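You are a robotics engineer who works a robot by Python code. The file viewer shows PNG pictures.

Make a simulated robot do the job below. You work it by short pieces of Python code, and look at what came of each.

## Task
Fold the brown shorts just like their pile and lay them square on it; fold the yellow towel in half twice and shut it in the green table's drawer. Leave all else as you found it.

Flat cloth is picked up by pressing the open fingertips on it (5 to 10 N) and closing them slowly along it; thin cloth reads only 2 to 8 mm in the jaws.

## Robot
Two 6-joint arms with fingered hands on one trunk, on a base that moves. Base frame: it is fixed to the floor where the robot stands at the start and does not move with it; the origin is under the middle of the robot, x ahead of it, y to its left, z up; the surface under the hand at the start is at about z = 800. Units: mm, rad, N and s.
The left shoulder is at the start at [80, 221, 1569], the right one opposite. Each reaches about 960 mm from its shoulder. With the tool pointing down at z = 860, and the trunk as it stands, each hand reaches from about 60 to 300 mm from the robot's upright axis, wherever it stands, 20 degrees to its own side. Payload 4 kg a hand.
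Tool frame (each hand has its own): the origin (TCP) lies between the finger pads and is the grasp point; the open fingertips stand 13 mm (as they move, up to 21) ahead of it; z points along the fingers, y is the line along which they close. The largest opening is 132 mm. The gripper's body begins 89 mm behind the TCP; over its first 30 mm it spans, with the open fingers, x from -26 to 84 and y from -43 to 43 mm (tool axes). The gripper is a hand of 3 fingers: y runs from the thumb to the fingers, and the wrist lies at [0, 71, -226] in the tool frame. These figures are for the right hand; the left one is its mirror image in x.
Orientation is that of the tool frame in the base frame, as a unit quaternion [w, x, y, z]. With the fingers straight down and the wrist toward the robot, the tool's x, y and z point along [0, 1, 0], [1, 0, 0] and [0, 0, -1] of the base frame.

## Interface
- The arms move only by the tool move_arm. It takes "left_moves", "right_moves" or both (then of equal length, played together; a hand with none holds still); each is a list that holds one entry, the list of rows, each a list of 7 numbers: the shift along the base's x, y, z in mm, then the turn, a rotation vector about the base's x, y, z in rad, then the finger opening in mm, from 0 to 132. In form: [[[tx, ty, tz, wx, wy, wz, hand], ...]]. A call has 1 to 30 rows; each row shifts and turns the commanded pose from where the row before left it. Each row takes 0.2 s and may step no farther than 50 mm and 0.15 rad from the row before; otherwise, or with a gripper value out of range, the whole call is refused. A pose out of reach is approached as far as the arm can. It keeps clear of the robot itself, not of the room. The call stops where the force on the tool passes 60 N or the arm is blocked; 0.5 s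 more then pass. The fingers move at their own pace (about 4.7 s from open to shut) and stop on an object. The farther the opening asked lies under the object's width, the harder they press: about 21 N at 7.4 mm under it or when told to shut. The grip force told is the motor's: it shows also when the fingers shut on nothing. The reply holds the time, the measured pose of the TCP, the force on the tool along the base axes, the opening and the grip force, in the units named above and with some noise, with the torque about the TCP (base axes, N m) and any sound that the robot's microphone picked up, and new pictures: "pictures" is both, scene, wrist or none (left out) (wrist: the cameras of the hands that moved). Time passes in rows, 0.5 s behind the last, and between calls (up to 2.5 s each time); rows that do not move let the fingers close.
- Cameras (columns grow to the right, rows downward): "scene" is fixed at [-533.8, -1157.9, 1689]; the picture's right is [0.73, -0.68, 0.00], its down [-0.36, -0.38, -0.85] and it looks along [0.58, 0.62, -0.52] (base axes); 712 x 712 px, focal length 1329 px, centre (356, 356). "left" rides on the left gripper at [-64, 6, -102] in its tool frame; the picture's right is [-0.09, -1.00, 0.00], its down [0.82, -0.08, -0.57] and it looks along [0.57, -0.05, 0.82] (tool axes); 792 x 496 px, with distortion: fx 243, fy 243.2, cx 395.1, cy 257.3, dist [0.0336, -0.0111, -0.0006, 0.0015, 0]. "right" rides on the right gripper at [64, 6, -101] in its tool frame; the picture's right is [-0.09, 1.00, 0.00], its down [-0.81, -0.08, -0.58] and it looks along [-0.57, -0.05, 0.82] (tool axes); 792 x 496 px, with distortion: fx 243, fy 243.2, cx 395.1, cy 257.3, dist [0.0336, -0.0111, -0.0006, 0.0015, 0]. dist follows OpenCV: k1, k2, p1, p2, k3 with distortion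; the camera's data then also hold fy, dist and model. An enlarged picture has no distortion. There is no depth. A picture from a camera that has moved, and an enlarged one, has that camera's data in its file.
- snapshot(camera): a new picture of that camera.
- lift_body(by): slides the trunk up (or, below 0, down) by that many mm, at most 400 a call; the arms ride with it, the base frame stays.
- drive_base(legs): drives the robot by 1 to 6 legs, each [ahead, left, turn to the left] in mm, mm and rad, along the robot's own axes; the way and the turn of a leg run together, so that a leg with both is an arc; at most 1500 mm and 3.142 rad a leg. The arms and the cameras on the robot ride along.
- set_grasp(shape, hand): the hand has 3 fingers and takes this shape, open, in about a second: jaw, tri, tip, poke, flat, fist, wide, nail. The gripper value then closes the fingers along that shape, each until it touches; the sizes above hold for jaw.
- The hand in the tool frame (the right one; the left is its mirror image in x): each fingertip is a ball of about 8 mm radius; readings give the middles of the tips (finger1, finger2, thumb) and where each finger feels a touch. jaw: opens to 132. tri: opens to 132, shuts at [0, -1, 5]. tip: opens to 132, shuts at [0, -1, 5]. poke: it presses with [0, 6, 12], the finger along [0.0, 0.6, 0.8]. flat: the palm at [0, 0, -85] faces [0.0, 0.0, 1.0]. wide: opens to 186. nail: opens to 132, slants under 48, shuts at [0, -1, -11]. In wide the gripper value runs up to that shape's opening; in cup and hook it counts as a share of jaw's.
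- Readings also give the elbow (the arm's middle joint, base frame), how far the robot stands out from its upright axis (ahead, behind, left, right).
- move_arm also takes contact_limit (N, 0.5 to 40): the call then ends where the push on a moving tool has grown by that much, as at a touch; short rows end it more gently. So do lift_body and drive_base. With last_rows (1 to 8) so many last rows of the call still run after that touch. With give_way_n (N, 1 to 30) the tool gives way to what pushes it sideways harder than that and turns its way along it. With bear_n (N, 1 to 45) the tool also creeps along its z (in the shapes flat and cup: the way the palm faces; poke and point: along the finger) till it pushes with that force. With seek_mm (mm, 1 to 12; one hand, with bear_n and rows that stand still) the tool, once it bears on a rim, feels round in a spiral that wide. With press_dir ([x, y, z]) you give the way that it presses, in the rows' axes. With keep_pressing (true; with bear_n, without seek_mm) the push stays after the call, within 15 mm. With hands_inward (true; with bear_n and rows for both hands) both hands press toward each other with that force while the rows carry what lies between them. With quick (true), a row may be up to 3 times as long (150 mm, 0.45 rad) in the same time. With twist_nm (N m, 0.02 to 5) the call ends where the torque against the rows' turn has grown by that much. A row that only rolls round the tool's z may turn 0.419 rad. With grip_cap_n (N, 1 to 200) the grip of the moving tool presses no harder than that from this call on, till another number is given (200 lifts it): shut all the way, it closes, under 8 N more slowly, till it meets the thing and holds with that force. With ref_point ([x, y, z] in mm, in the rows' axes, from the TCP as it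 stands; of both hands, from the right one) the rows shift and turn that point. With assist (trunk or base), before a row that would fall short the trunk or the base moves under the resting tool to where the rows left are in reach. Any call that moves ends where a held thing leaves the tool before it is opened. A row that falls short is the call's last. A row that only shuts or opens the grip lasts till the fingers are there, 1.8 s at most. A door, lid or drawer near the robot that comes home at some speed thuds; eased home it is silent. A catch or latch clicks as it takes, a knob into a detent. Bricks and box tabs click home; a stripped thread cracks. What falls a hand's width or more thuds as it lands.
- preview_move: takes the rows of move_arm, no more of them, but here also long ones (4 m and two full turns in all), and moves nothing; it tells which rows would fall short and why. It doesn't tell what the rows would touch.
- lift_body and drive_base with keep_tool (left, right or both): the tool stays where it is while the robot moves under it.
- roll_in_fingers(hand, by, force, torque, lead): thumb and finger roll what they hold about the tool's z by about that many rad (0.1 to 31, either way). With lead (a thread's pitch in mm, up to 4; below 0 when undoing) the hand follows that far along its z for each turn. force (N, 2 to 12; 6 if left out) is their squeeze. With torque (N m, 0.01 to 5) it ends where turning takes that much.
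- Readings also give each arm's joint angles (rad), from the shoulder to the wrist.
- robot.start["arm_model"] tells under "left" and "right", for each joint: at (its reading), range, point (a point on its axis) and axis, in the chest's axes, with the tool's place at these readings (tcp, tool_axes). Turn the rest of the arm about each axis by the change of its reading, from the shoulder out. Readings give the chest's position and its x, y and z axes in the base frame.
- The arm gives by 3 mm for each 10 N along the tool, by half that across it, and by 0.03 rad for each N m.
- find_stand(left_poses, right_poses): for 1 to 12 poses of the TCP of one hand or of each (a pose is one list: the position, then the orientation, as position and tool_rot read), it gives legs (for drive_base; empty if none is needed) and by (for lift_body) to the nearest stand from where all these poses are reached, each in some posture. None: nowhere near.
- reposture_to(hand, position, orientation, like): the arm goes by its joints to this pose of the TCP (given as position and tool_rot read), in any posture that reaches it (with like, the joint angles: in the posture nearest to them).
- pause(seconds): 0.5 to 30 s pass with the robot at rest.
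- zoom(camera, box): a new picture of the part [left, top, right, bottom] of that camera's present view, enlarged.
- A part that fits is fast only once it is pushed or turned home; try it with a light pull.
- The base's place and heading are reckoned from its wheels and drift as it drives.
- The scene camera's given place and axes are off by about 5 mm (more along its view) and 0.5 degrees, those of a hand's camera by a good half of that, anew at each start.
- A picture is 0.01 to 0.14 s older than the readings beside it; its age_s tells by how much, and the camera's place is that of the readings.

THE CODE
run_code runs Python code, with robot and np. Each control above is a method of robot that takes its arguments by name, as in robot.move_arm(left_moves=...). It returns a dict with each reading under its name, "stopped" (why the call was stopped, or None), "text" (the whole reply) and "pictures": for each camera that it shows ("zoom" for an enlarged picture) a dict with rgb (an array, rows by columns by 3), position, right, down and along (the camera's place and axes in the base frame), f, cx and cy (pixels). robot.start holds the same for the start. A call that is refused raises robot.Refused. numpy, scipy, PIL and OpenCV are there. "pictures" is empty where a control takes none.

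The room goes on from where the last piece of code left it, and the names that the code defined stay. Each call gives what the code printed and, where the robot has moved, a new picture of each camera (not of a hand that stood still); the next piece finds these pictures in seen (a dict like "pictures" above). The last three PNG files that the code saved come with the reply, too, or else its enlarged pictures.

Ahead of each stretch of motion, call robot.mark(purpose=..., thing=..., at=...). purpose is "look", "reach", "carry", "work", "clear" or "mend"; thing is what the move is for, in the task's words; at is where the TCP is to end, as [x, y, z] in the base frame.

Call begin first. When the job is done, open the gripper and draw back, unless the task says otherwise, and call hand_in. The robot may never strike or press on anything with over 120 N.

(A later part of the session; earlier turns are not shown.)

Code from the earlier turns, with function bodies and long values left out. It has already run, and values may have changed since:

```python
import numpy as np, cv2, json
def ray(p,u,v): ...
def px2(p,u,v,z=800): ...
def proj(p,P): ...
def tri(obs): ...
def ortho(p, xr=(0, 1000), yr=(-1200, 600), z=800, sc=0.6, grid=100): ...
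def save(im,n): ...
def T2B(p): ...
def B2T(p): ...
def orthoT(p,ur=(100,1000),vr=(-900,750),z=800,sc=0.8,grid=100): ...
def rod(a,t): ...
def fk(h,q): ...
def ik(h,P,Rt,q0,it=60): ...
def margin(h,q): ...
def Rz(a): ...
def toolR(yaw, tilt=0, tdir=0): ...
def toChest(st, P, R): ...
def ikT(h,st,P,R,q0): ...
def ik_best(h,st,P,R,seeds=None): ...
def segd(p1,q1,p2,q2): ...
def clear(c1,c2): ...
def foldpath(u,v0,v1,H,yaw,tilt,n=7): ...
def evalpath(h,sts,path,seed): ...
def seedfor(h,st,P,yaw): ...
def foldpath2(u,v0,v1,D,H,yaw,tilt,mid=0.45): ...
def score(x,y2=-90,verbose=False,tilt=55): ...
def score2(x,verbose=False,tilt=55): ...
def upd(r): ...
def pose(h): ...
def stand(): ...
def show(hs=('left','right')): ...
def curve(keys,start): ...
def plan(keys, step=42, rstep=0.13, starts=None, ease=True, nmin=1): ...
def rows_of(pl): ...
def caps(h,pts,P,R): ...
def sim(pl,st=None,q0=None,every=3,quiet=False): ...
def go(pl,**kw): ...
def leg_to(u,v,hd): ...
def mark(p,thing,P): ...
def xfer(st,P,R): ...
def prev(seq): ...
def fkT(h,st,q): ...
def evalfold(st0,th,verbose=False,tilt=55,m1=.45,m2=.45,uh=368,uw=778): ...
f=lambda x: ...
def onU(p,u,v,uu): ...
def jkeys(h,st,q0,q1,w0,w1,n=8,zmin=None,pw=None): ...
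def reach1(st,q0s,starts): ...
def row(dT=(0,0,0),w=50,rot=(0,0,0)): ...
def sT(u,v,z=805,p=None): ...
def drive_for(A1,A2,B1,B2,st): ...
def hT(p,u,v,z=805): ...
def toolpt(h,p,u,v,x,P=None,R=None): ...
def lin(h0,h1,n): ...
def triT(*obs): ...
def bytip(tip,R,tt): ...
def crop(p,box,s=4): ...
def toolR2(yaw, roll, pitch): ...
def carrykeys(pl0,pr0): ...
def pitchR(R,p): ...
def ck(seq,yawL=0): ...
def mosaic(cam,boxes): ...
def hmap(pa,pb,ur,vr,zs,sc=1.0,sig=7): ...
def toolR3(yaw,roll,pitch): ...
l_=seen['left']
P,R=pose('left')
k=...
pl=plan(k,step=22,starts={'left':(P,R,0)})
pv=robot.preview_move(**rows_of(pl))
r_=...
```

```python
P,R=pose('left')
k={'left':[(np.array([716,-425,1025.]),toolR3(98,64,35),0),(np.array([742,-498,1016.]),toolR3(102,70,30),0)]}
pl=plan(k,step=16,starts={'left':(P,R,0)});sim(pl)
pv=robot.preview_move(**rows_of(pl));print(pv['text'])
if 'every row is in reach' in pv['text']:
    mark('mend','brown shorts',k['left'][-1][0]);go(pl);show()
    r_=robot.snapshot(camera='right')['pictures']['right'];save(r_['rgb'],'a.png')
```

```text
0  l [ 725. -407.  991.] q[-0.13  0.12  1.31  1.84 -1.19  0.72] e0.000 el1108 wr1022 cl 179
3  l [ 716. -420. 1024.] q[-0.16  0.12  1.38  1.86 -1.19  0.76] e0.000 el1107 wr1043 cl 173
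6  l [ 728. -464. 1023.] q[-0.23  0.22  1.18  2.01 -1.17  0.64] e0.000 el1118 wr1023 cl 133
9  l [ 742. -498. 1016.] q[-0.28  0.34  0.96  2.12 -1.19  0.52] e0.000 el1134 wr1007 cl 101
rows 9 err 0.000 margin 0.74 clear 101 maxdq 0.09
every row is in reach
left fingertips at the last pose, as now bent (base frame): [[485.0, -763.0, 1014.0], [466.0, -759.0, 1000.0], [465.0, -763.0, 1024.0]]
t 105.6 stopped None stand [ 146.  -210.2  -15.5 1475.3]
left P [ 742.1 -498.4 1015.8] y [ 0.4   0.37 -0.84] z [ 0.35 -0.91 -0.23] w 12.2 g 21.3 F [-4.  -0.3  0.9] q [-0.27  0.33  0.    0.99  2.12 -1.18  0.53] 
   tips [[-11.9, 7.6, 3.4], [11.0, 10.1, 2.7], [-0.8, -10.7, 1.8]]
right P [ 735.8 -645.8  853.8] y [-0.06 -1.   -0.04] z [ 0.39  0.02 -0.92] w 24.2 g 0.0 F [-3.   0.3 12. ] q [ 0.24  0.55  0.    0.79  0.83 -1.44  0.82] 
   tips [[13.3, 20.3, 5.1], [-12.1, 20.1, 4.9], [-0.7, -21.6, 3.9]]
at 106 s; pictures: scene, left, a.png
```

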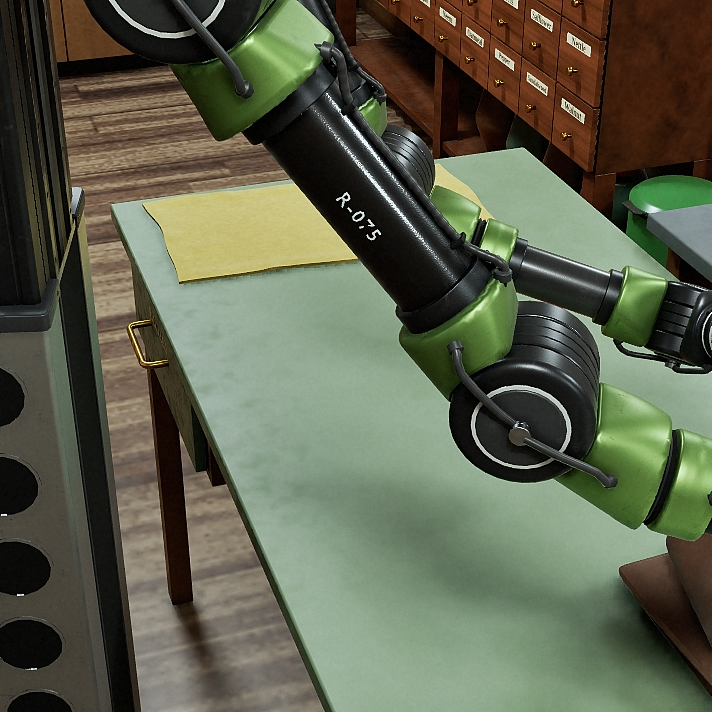

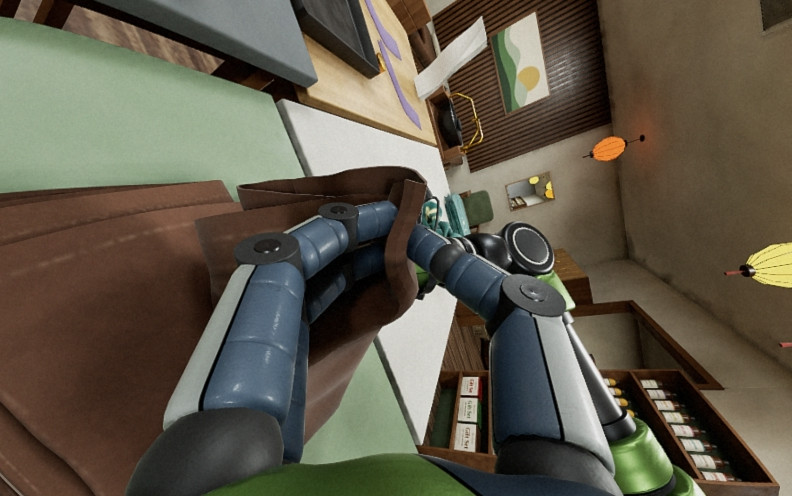

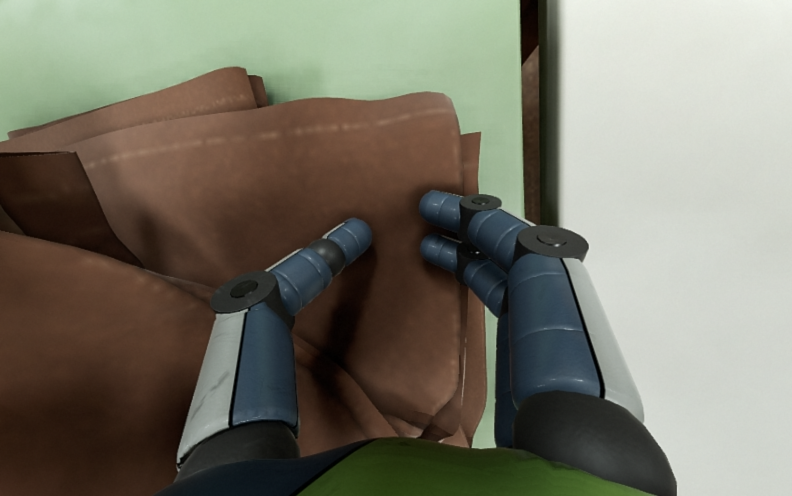

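```python
l_=seen['left']
print('outer corner',triT((l_,238,186),(r_,77,152)),'notch',triT((l_,244,207),(r_,103,215)))
for z in (845,855,865,875):print(z,'inner corner',hT(l_,195,220,z).round(),hT(l_,208,265,z).round())
zb=robot.zoom(camera='left',box=[120,130,450,340])['pictures']['zoom']
zc=robot.zoom(camera='right',box=[0,100,440,450])['pictures']['zoom']
```

```text
outer corner (array([ 801.5, -534. ,  884.8]), array([10.4, 10.4])) notch (array([ 781.7, -533.3,  883.3]), array([14., 14.]))
845 inner corner [ 799. -519.] [ 763. -512.]
855 inner corner [ 797. -514.] [ 763. -506.]
865 inner corner [ 796. -508.] [ 763. -501.]
875 inner corner [ 794. -502.] [ 763. -495.]
at 106 s; pictures: 157_zoom.png, 158_zoom.png
```

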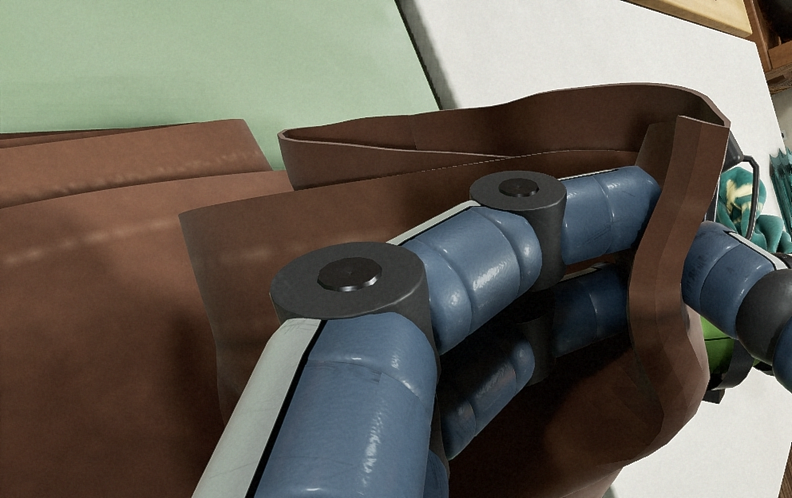

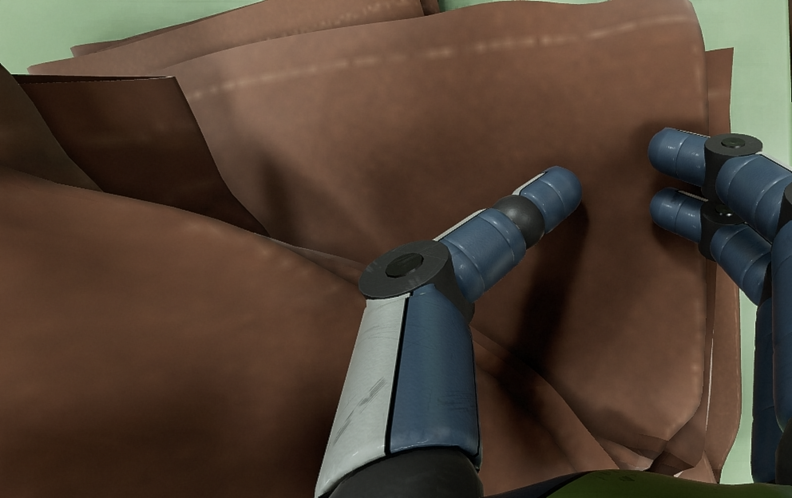

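```python
P,R=pose('left')
k={'left':[(np.array([750,-478,990.]),toolR3(100,48,32),0),(np.array([766,-430,962.]),toolR3(98,20,30),0),(np.array([780,-408,918.]),toolR3(98,12,24),0)]}
pl=plan(k,step=14,rstep=0.1,starts={'left':(P,R,0)});sim(pl)
pv=robot.preview_move(**rows_of(pl));print(pv['text'])
if 'every row is in reach' in pv['text']:
    mark('mend','brown shorts',k['left'][-1][0]);go(pl);show()
    r_=robot.snapshot(camera='right')['pictures']['right'];save(r_['rgb'],'a.png')
```

```text
0  l [ 742. -498. 1016.] q[-0.28  0.33  0.97  2.12 -1.18  0.53] e0.000 el1134 wr1008 cl 100
3  l [ 746. -488. 1000.] q[-0.3   0.24  1.2   1.87 -0.92  0.74] e0.000 el1121 wr1042 cl 104
6  l [ 754. -465.  982.] q[-0.33  0.2   1.38  1.41 -0.74  1.14] e0.000 el1115 wr1081 cl 119
9  l [ 764. -434.  966.] q[-0.36  0.21  1.47  0.87 -0.72  1.63] e0.000 el1116 wr1114 cl 142
12  l [ 775. -414.  937.] q[-0.35  0.25  1.39  0.69 -0.77  1.81] e0.000 el1122 wr1111 cl 160
14  l [ 780. -408.  918.] q[-0.34  0.29  1.32  0.65 -0.78  1.85] e0.000 el1127 wr1102 cl 164
rows 14 err 0.000 margin 0.74 clear 100 maxdq 0.18
every row is in reach
left fingertips at the last pose, as now bent (base frame): [[557.0, -689.0, 918.0], [537.0, -681.0, 908.0], [539.0, -703.0, 919.0]]
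t 109.1 stopped None stand [ 146.  -210.2  -15.5 1475.3]
left P [ 779.8 -408.4  918.3] y [-0.04  0.97 -0.23] z [ 0.42 -0.2  -0.89] w 11.8 g 21.4 F [-2.2  1.   1.2] q [-0.33  0.28  0.    1.33  0.67 -0.79  1.83] 
   tips [[-11.9, 7.6, 3.4], [11.6, 9.8, 4.2], [0.5, -8.0, 1.2]]
right P [ 735.8 -645.9  853.8] y [-0.06 -1.   -0.04] z [ 0.39  0.02 -0.92] w 24.2 g 0.1 F [-3.2  0.8 12.2] q [ 0.24  0.55  0.    0.79  0.84 -1.44  0.81] 
   tips [[13.3, 20.3, 5.1], [-12.1, 20.1, 4.9], [-0.7, -21.6, 3.9]]
at 109 s; pictures: scene, left, a.png
```

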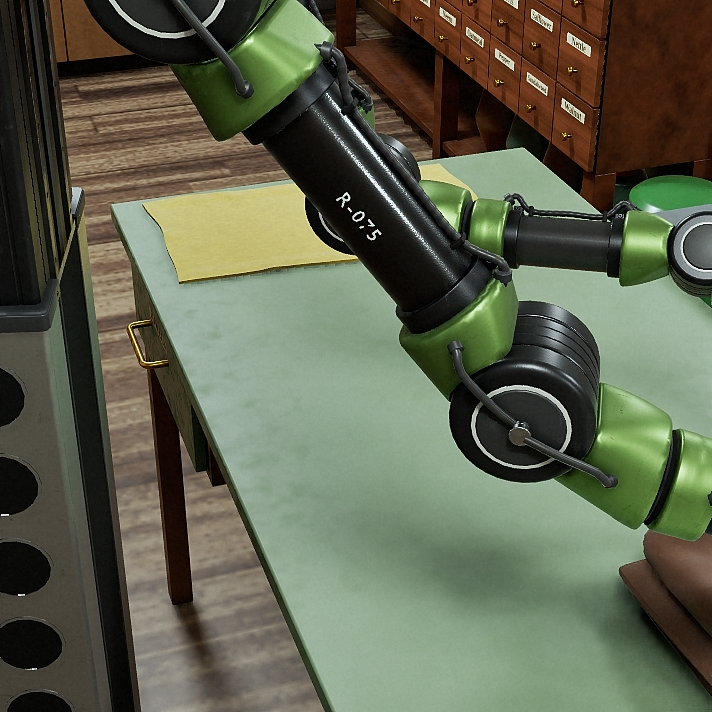

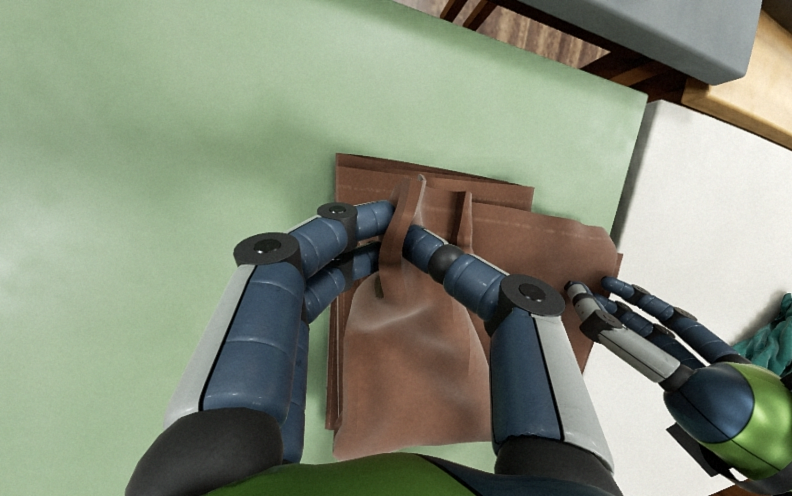

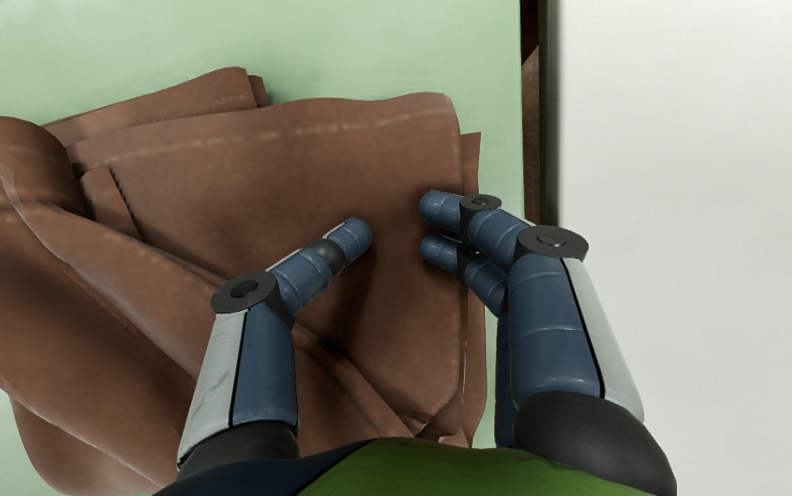

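```python
zb=robot.zoom(camera='left',box=[320,140,640,460])['pictures']['zoom']
zc=robot.zoom(camera='right',box=[0,80,300,400])['pictures']['zoom']
ze=robot.zoom(camera='left',box=[390,150,520,260])['pictures']['zoom']
```

```text
at 109 s; pictures: 163_zoom.png, 164_zoom.png, 165_zoom.png
```

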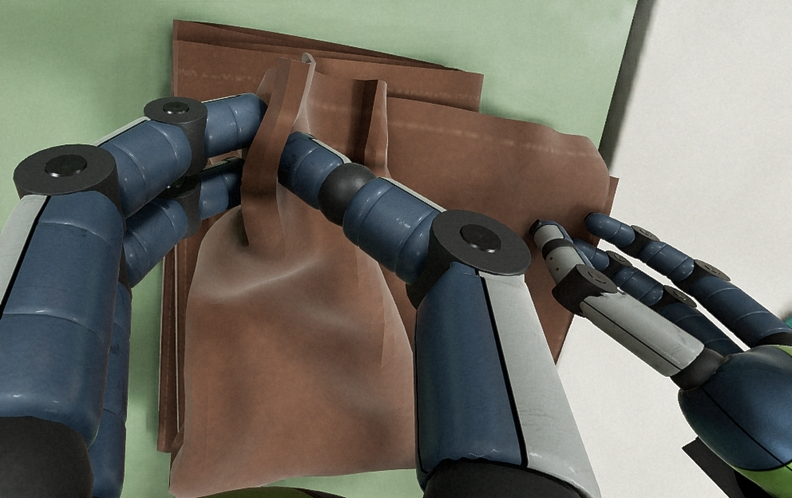

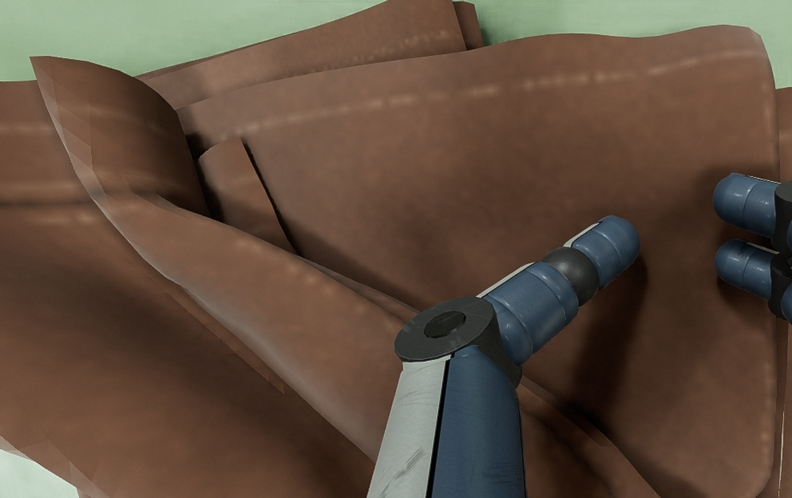

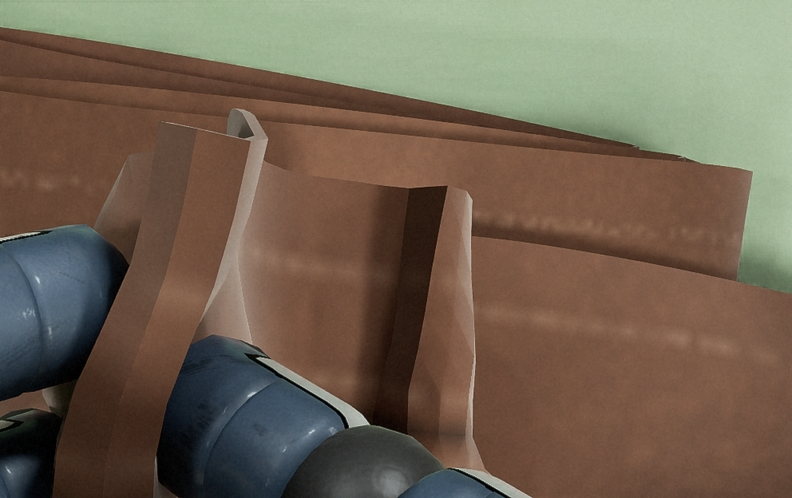

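```python
print('crest',triT((ze,447,187),(zc,32,58)),'inner tip',hT(zc,242,138,845).round(),'fold L',hT(zb,175,492,850).round())
P,R=pose('left')
k={'left':[(np.array([786,-388,884.]),toolR3(98,18,18),0),(np.array([793,-392,866.]),toolR3(98,28,14),0)]}
pl=plan(k,step=10,rstep=0.1,starts={'left':(P,R,0)});sim(pl)
mark('mend','brown shorts',k['left'][-1][0]);go(pl);show()
zb=robot.zoom(camera='left',box=[300,100,660,460])['pictures']['zoom']
zc=robot.zoom(camera='right',box=[0,80,300,400])['pictures']['zoom']
```

```text
crest (array([ 818.7, -471.9,  868.5]), array([1.6, 1.6])) inner tip [ 797. -498.] fold L [ 583. -398.]
0  l [ 780. -408.  918.] q[-0.34  0.29  1.32  0.66 -0.79  1.83] e0.000 el1127 wr1102 cl 165
3  l [ 782. -395.  901.] q[-0.29  0.29  1.26  0.8  -0.79  1.73] e0.000 el1127 wr1083 cl 180
6  l [ 788. -388.  877.] q[-0.22  0.32  1.12  1.06 -0.82  1.51] e0.000 el1131 wr1050 cl 198
8  l [ 793. -392.  866.] q[-0.17  0.37  0.97  1.3  -0.86  1.3 ] e0.000 el1139 wr1024 cl 198
rows 8 err 0.000 margin 0.94 clear 165 maxdq 0.16
t 111.3 stopped None stand [ 146.  -210.2  -15.5 1475.3]
left P [ 793.  -391.8  865.8] y [-0.01  0.88 -0.47] z [ 0.28 -0.45 -0.85] w 11.8 g 20.7 F [-2.4  0.5  2.1] q [-0.16  0.36  0.    0.99  1.3  -0.87  1.31] 
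   tips [[-11.9, 7.6, 3.4], [11.6, 9.8, 4.2], [0.5, -8.0, 1.2]]
right P [ 735.8 -645.7  853.9] y [-0.06 -1.   -0.04] z [ 0.39  0.02 -0.92] w 24.2 g 0.1 F [-2.5  0.2 12. ] q [ 0.24  0.55  0.    0.79  0.84 -1.44  0.81] 
   tips [[13.3, 20.3, 5.1], [-12.1, 20.1, 4.9], [-0.7, -21.6, 3.9]]
at 111 s; pictures: scene, left, 167_zoom.png, 168_zoom.png
```

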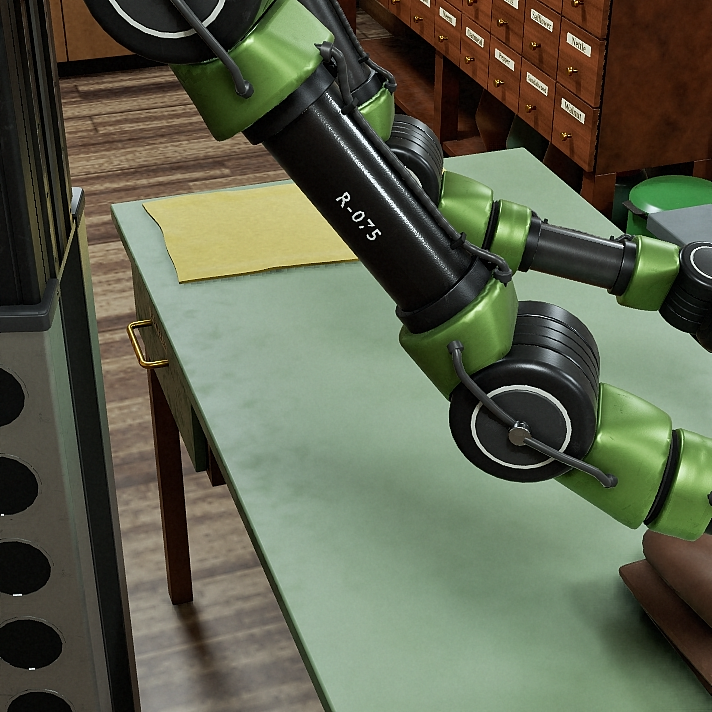

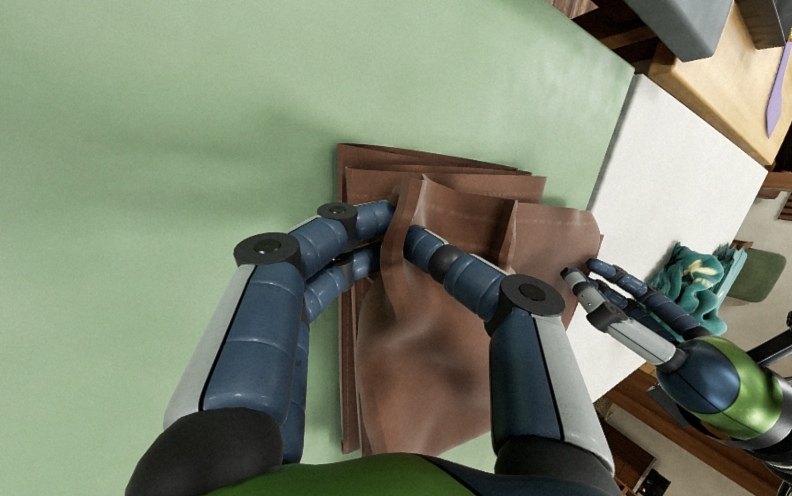

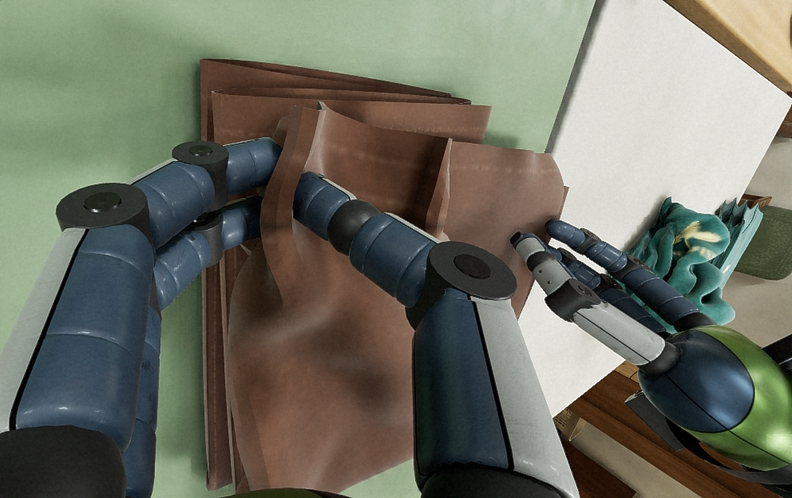

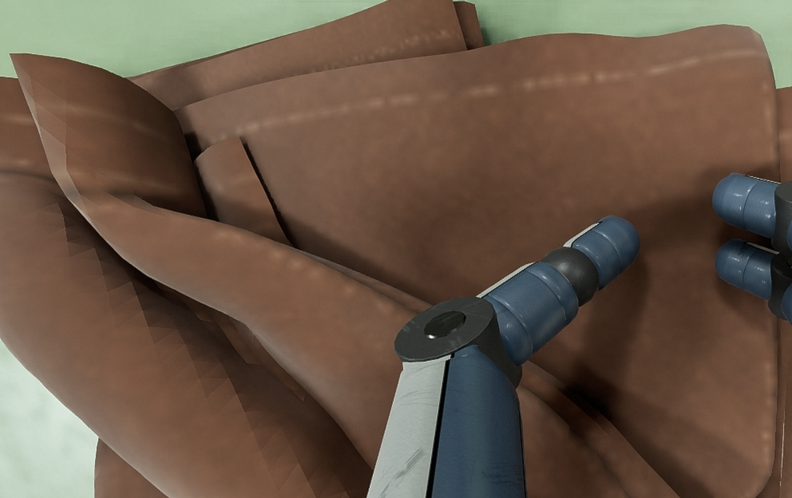

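```python
PL,RL_=pose('left');PR,RR_=pose('right')
Rg=toolR3(-103,10,24);g=bytip([786,-516,853],Rg,[0,27.5,5]);print(g,[ (g+Rg@np.array(t)).round() for t in ([12,27.5,5],[-12,27.5,5],[0,-28,4])])
RL2=toolR3(102,50,14)
k={'right':[(PR+[0,5,35],RR_,30),(g+[-5,-25,48],Rg,38),(g+[0,0,18],Rg,38)],'left':[(PL+[0,0,1],toolR3(99,36,14),0),(PL+[0,0,3],RL2,0),(PL+[0,0,3],RL2,0)]}
pl=plan(k,step=22,starts={'left':(PL,RL_,0),'right':(PR,RR_,24)});q_=sim(pl)
ex={'right':pl['right']+[(g,Rg,38)],'left':pl['left']+[pl['left'][-1]]}
pv=robot.preview_move(**rows_of(ex));print(pv['text'])
if 'every row is in reach' in pv['text']:
    mark('mend','brown shorts',g);go(pl);show()
```

```text
[ 787.33 -490.7   864.8 ] [array([ 797., -519.,  858.]), array([ 775., -513.,  848.]), array([ 793., -463.,  869.])]
0  l [ 793. -392.  866.] q[-0.17  0.36  0.98  1.3  -0.86  1.31] e0.000 el1138 wr1023 r [ 736. -646.  854.] q[ 0.26  0.55  0.77  0.84 -1.44  0.8 ] e0.000 el1177 wr1058 cl 205
3  l [ 793. -392.  867.] q[-0.12  0.38  0.84  1.62 -0.96  1.01] e0.000 el1141 wr988 r [ 741. -625.  896.] q[ 0.23  0.49  0.98  0.88 -1.53  0.95] e0.000 el1164 wr1096 cl 191
6  l [ 793. -392.  868.] q[-0.1   0.4   0.75  1.76 -1.02  0.87] e0.000 el1144 wr970 r [ 764. -565.  907.] q[ 0.14  0.48  1.02  0.96 -1.47  1.05] e0.000 el1160 wr1098 cl 135
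9  l [ 793. -392.  869.] q[-0.08  0.44  0.6   1.91 -1.12  0.71] e0.000 el1153 wr949 r [ 785. -505.  910.] q[ 0.05  0.47  1.01  1.05 -1.37  1.11] e0.000 el1159 wr1090 cl 80
11  l [ 793. -392.  869.] q[-0.08  0.44  0.6   1.91 -1.12  0.71] e0.000 el1153 wr949 r [ 787. -491.  883.] q[ 0.03  0.49  0.9   1.07 -1.3   1.04] e0.000 el1163 wr1062 cl 59
rows 11 err 0.000 margin 0.48 clear 59 maxdq 0.15
every row is in reach
left fingertips at the last pose, as now bent (base frame): [[575.0, -683.0, 863.0], [553.0, -678.0, 856.0], [559.0, -689.0, 875.0]]
right fingertips at the last pose, as now bent (base frame): [[516.0, -794.0, 855.0], [499.0, -780.0, 845.0], [528.0, -754.0, 862.0]]
t 114.9 stopped None stand [ 146.1 -210.2  -15.5 1475.2]
left P [ 792.6 -391.2  868.1] y [ 0.06  0.64 -0.77] z [ 0.31 -0.74 -0.6 ] w 12.0 g 21.1 F [-3.4  0.1  2. ] q [-0.07  0.42  0.    0.64  1.89 -1.12  0.74] 
   tips [[-11.9, 7.6, 3.4], [12.2, 10.0, 2.8], [-0.5, -10.8, 1.2]]
right P [ 786.6 -491.2  878. ] y [-0.13 -0.95 -0.27] z [ 0.43  0.19 -0.88] w 36.6 g 0.0 F [-0.3 -1.1  0.5] q [ 0.02  0.48  0.    0.9   1.07 -1.29  1.04] 
   tips [[11.6, 26.4, 6.2], [-11.3, 27.0, 6.2], [0.1, -28.0, 3.7]]
at 115 s; pictures: scene, right, left
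```

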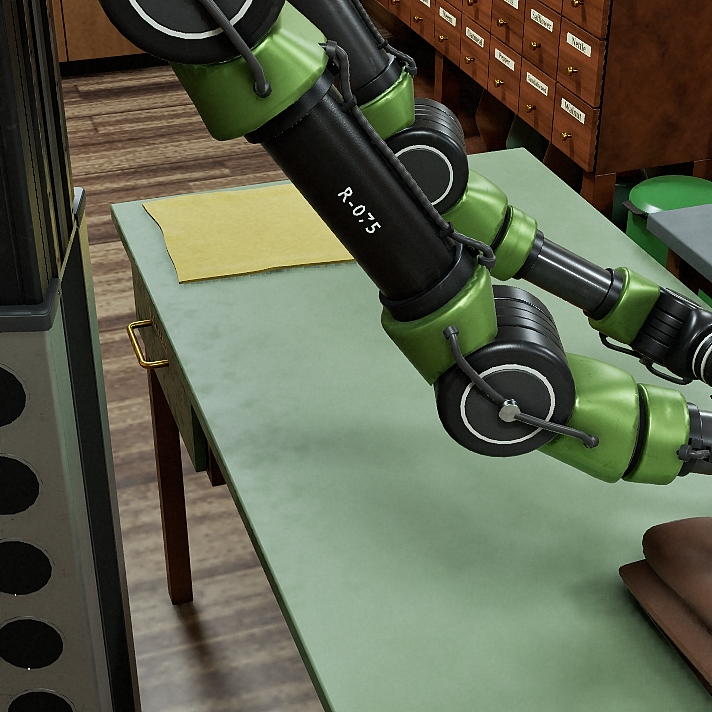

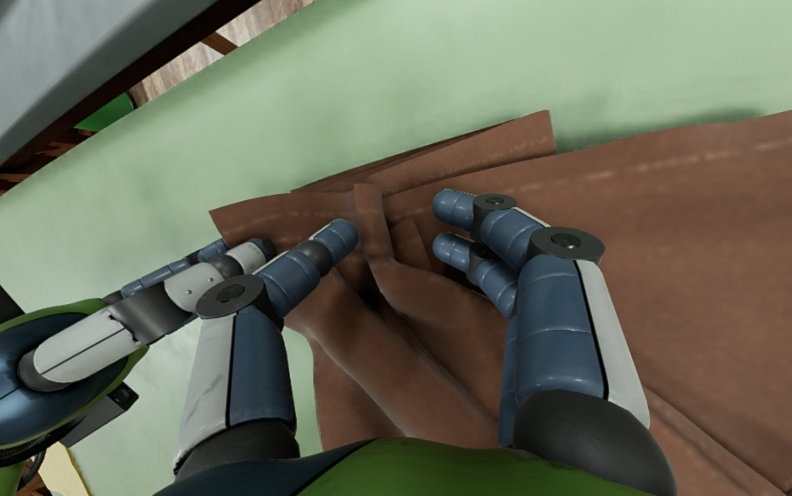

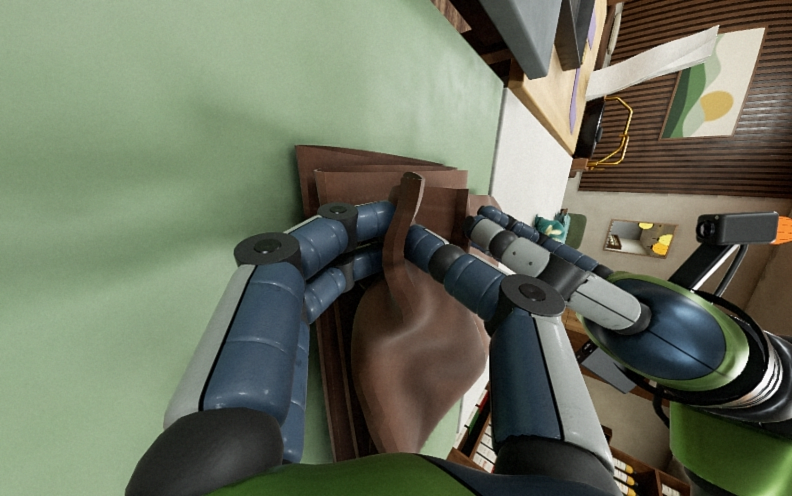

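```python
zc=robot.zoom(camera='right',box=[290,150,510,340])['pictures']['zoom']
zb=robot.zoom(camera='left',box=[390,150,550,300])['pictures']['zoom']
r_=seen['right']
print('crest far',hT(r_,355,184,868).round(),hT(r_,378,184,864).round(),'crest near',hT(r_,368,262,866).round(),'inner tip',hT(r_,413,219,843).round(),hT(r_,430,268,843).round(),'hem',hT(r_,440,178,840).round())
```

```text
crest far [ 822. -472.] [ 819. -483.] crest near [ 779. -468.] inner tip [ 797. -493.] [ 765. -498.] hem [ 817. -513.]
at 115 s; pictures: 173_zoom.png, 174_zoom.png
```

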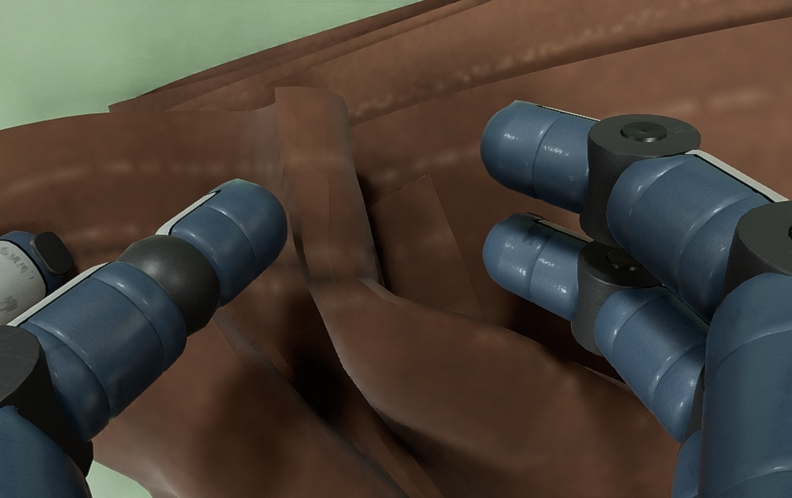

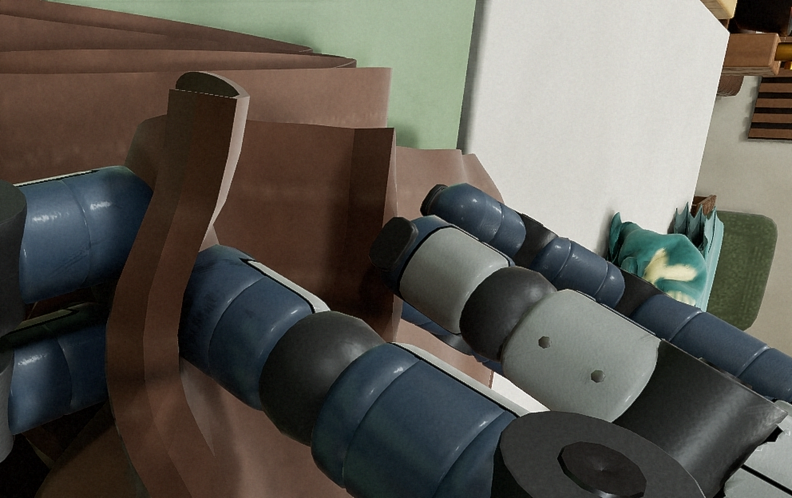

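```python
PL,RL_=pose('left');PR,RR_=pose('right')
Rg=toolR3(-101,3,22);g=np.array([785,-483,860.5]);print([ (g+Rg@np.array(t)).round() for t in ([12,27.5,5],[-12,27.5,5],[0,-28,4])])
pl=plan({'right':[(g+[0,0,14],Rg,38),(g,Rg,38)]},step=7,starts={'right':(PR,RR_,38)})
ps=pl['right']+lin((g,Rg,38),(g+[0,0,-2],Rg,0),9)+[(g+[0,0,-2],Rg,0)]*2+lin((g+[0,0,-2],Rg,0),(g+[0,-6,16],Rg,0),3)
sim({'right':ps},quiet=True)
pv=robot.preview_move(**rows_of({'right':ps}));print(pv['text'])
if 'every row is in reach' in pv['text']:
    mark('mend','brown shorts',g);go({'right':ps});show()
    zc=robot.zoom(camera='right',box=[250,110,530,360])['pictures']['zoom']
```

```text
[array([ 794., -512.,  856.]), array([ 772., -507.,  848.]), array([ 791., -455.,  861.])]
rows 19 err 0.000 margin 0.71 clear 52 maxdq 0.10
every row is in reach
right fingertips at the last pose, as now bent (base frame): [[512.0, -797.0, 872.0], [493.0, -785.0, 863.0], [531.0, -745.0, 877.0]]
t 119.9 stopped None stand [ 146.  -210.2  -15.5 1475.2]
left P [ 792.6 -391.6  868.2] y [ 0.06  0.64 -0.77] z [ 0.31 -0.74 -0.6 ] w 11.8 g 21.1 F [-3.  -1.4  1.9] q [-0.07  0.43  0.    0.64  1.89 -1.12  0.73] 
   tips [[-11.9, 7.6, 3.4], [12.2, 10.0, 2.8], [-0.5, -10.8, 1.2]]
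right P [ 784.9 -488.7  876.6] y [-0.15 -0.98 -0.14] z [ 0.38  0.07 -0.92] w 9.4 g 20.5 F [-0.2  0.5 -0.5] q [-0.03  0.47  0.    0.97  0.92 -1.27  1.16] 
   tips [[12.4, 6.7, 2.8], [-11.6, 7.5, 3.1], [-0.7, -7.1, 1.7]]
at 120 s; pictures: scene, right, 177_zoom.png
```

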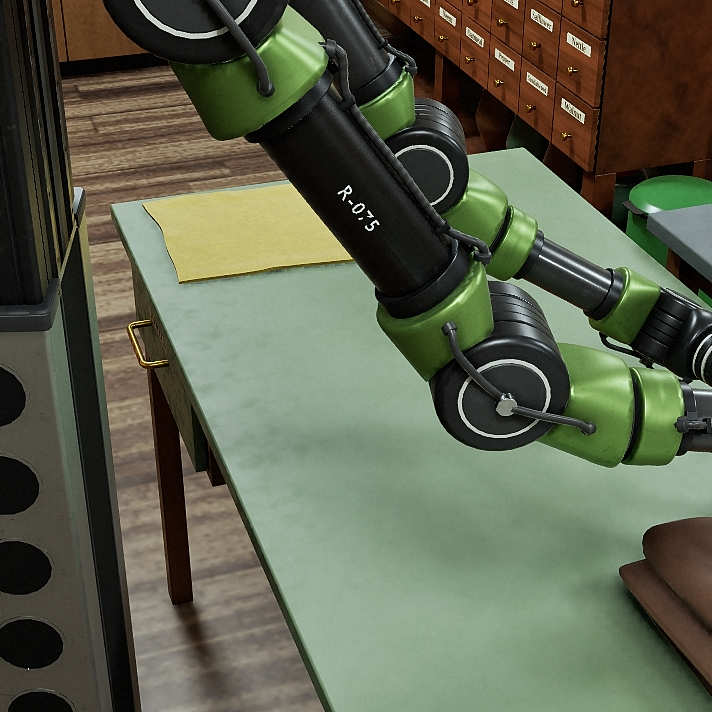

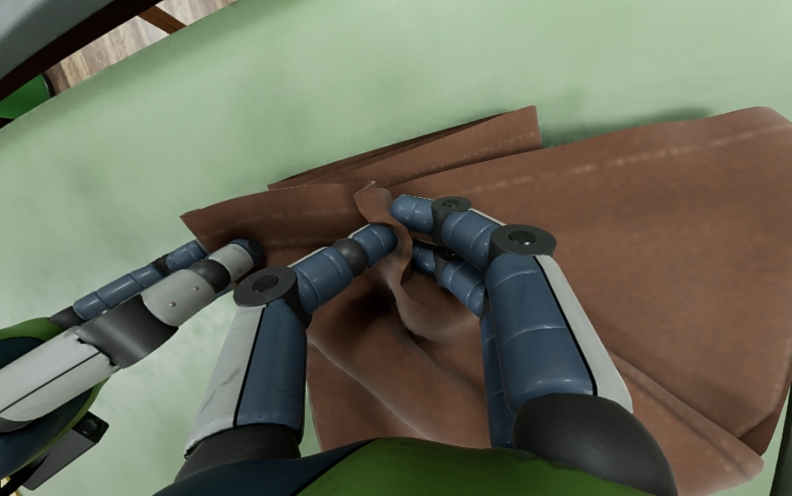

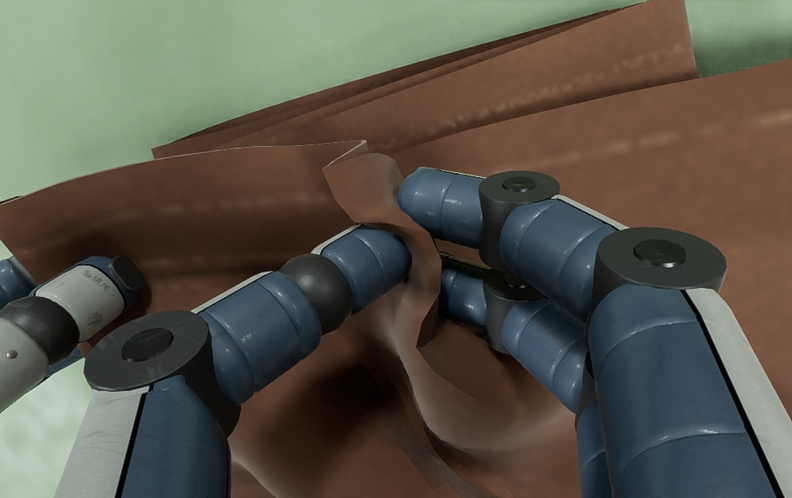

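```python
PL,RL_=pose('left');PR,RR_=pose('right')
k={'left':[(np.array([794,-408,888.]),toolR3(103,46,17),0),(np.array([797,-428,880.]),toolR3(105,44,18),0),(np.array([797,-426,866.]),toolR3(105,44,18),0)],
   'right':[(np.array([789,-512,888.]),toolR3(-104,8,26),0),(np.array([795,-536,880.]),toolR3(-107,14,30),0),(np.array([795,-534,866.]),toolR3(-107,14,30),0)]}
pl=plan(k,step=10,starts={'left':(PL,RL_,0),'right':(PR,RR_,0)});q_=sim(pl)
pv=robot.preview_move(**rows_of(pl));print(pv['text'])
if 'every row is in reach' in pv['text']:
    mark('mend','brown shorts',k['right'][-1][0]);go(pl);show()
    zd=robot.zoom(camera='scene',box=[572,500,712,712])['pictures']['zoom']
```

```text
0  l [ 793. -392.  868.] q[-0.08  0.45  0.59  1.9  -1.12  0.71] e0.000 el1154 wr949 r [ 785. -489.  877.] q[-0.02  0.48  0.95  0.92 -1.28  1.15] e0.000 el1161 wr1075 cl 53
3  l [ 794. -405.  887.] q[-0.13  0.36  0.83  1.82 -0.99  0.83] e0.000 el1138 wr976 r [ 788. -508.  888.] q[ 0.04  0.47  0.94  1.04 -1.3   1.05] e0.000 el1160 wr1070 cl 59
6  l [ 797. -428.  881.] q[-0.19  0.39  0.78  1.87 -0.88  0.77] e0.000 el1143 wr975 r [ 795. -536.  881.] q[ 0.14  0.55  0.7   1.24 -1.32  0.8 ] e0.000 el1177 wr1036 cl 66
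8  l [ 797. -426.  866.] q[-0.19  0.42  0.68  1.93 -0.91  0.68] e0.000 el1149 wr960 r [ 795. -534.  866.] q[ 0.14  0.59  0.58  1.27 -1.29  0.72] e0.000 el1187 wr1020 cl 66
rows 8 err 0.000 margin 0.54 clear 53 maxdq 0.12
every row is in reach
left fingertips at the last pose, as now bent (base frame): [[565.0, -715.0, 862.0], [543.0, -710.0, 854.0], [548.0, -723.0, 873.0]]
right fingertips at the last pose, as now bent (base frame): [[511.0, -827.0, 866.0], [496.0, -812.0, 855.0], [509.0, -808.0, 868.0]]
t 122.1 stopped None stand [ 146.  -210.2  -15.5 1475.2]
left P [ 796.8 -426.9  866.7] y [ 0.03  0.7  -0.71] z [ 0.4  -0.66 -0.64] w 11.5 g 20.7 F [-3.1 -3.5  1.8] q [-0.18  0.4   0.    0.72  1.91 -0.9   0.71] 
   tips [[-11.6, 6.6, 2.8], [12.2, 10.0, 2.8], [-0.5, -10.8, 1.2]]
right P [ 794.9 -532.7  865.1] y [-0.12 -0.92 -0.38] z [ 0.54  0.26 -0.8 ] w 7.2 g 21.4 F [0.5 2.3 0.8] q [ 0.12  0.58  0.    0.61  1.27 -1.29  0.73] 
   tips [[11.8, 5.7, 4.0], [-11.6, 7.5, 3.1], [-0.1, -8.0, 0.9]]
at 122 s; pictures: scene, right, left, 181_zoom.png
```

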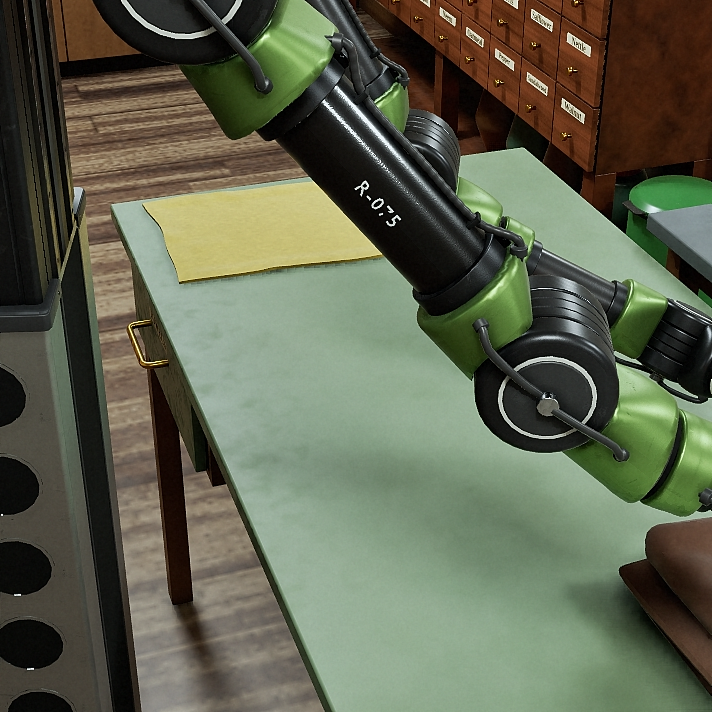

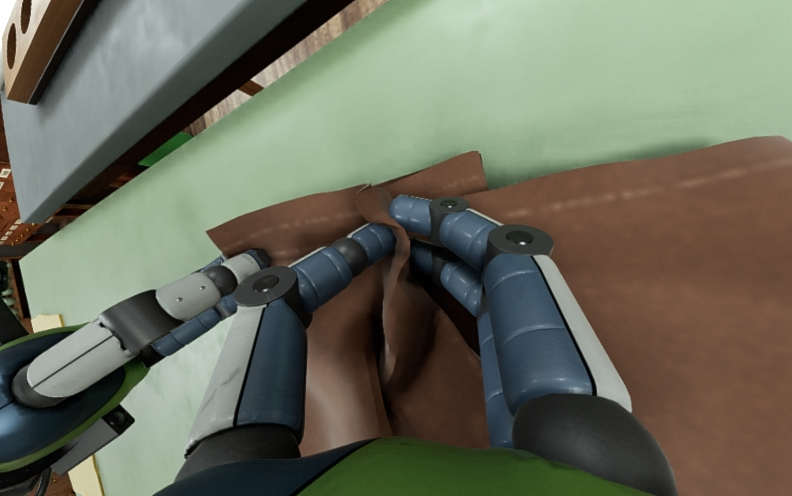

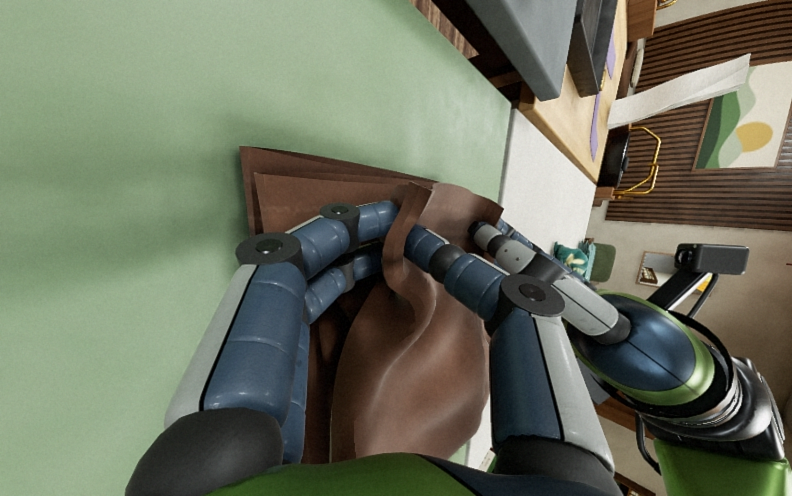

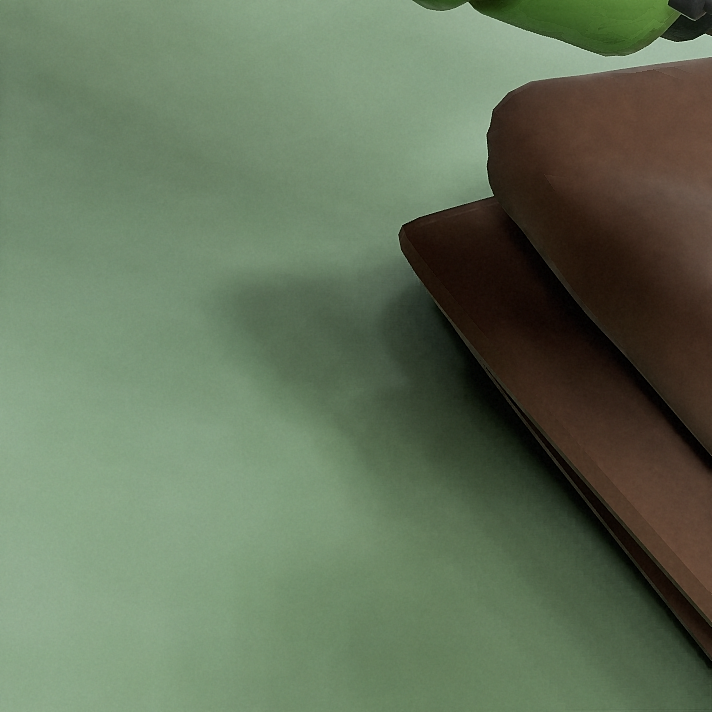

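```python
PL,RL_=pose('left');PR,RR_=pose('right')
a={'left':(PL,RL_,10),'right':(PR,RR_,6)};b={'left':(PL+[0,6,7],RL_,28),'right':(PR+[0,-10,4],RR_,28)}
pl2={h:[a[h]]+lin(a[h],b[h],4) for h in a}
k3={'left':[(PL+[-6,48,20],RL_,36),(PL+[-40,55,80],toolR3(100,20,35),40)],'right':[(PR+[-8,-45,18],toolR3(-107,12,32),36),(PR+[-45,-70,80],toolR3(-95,0,38),40)]}
pl3=plan(k3,step=22,starts=b)
full={h:pl2[h]+pl3[h][1:] for h in a};sim(full,every=4)
pv=robot.preview_move(**rows_of(full));print(pv['text'])
if 'every row is in reach' in pv['text']:
    mark('clear','brown shorts',k3['right'][-1][0]);go(full);show()
```

```text
0  l [ 797. -427.  867.] q[-0.19  0.42  0.68  1.93 -0.9   0.69] e0.000 el1149 wr961 r [ 795. -533.  865.] q[ 0.14  0.6   0.56  1.28 -1.29  0.71] e0.000 el1188 wr1018 cl 64
4  l [ 797. -421.  874.] q[-0.18  0.39  0.76  1.89 -0.9   0.74] e0.000 el1143 wr968 r [ 795. -543.  869.] q[ 0.15  0.61  0.55  1.27 -1.31  0.7 ] e0.000 el1191 wr1022 cl 80
8  l [ 786. -376.  895.] q[-0.13  0.21  1.13  1.61 -0.84  0.99] e0.000 el1117 wr1004 r [ 782. -585.  892.] q[ 0.21  0.51  0.83  1.17 -1.37  0.78] e0.000 el1167 wr1051 cl 161
12  l [ 757. -372.  947.] q[-0.3   0.07  1.57  0.87 -0.68  1.54] e0.000 el1104 wr1091 r [ 750. -603.  945.] q[ 0.22  0.33  1.3   0.98 -1.47  0.89] e0.000 el1134 wr1117 cl 170
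rows 12 err 0.000 margin 0.51 clear 64 maxdq 0.22
every row is in reach
left fingertips at the last pose, as now bent (base frame): [[551.0, -647.0, 949.0], [534.0, -641.0, 934.0], [534.0, -658.0, 949.0]]
right fingertips at the last pose, as now bent (base frame): [[442.0, -870.0, 950.0], [426.0, -861.0, 936.0], [440.0, -852.0, 946.0]]
t 125.0 stopped None stand [ 146.  -210.2  -15.5 1475.2]
left P [ 757.7 -370.7  946.6] y [ 0.06  0.94 -0.35] z [ 0.59 -0.31 -0.75] w 38.2 g 0.2 F [-2.9  1.8  1.4] q [-0.28  0.06  0.    1.59  0.89 -0.7   1.52] 
   tips [[-11.7, 27.7, 5.5], [12.3, 27.0, 5.3], [-0.1, -29.9, 4.0]]
right P [ 750.5 -604.6  945.8] y [-0.06 -0.99 -0.08] z [ 0.62  0.03 -0.79] w 36.2 g 0.0 F [-0.2 -0.6 -0.4] q [ 0.21  0.33  0.    1.32  0.98 -1.46  0.9 ] 
   tips [[12.1, 28.1, 4.9], [-12.3, 27.1, 6.5], [-0.3, -28.0, 6.0]]
at 125 s; pictures: scene, right, left
```

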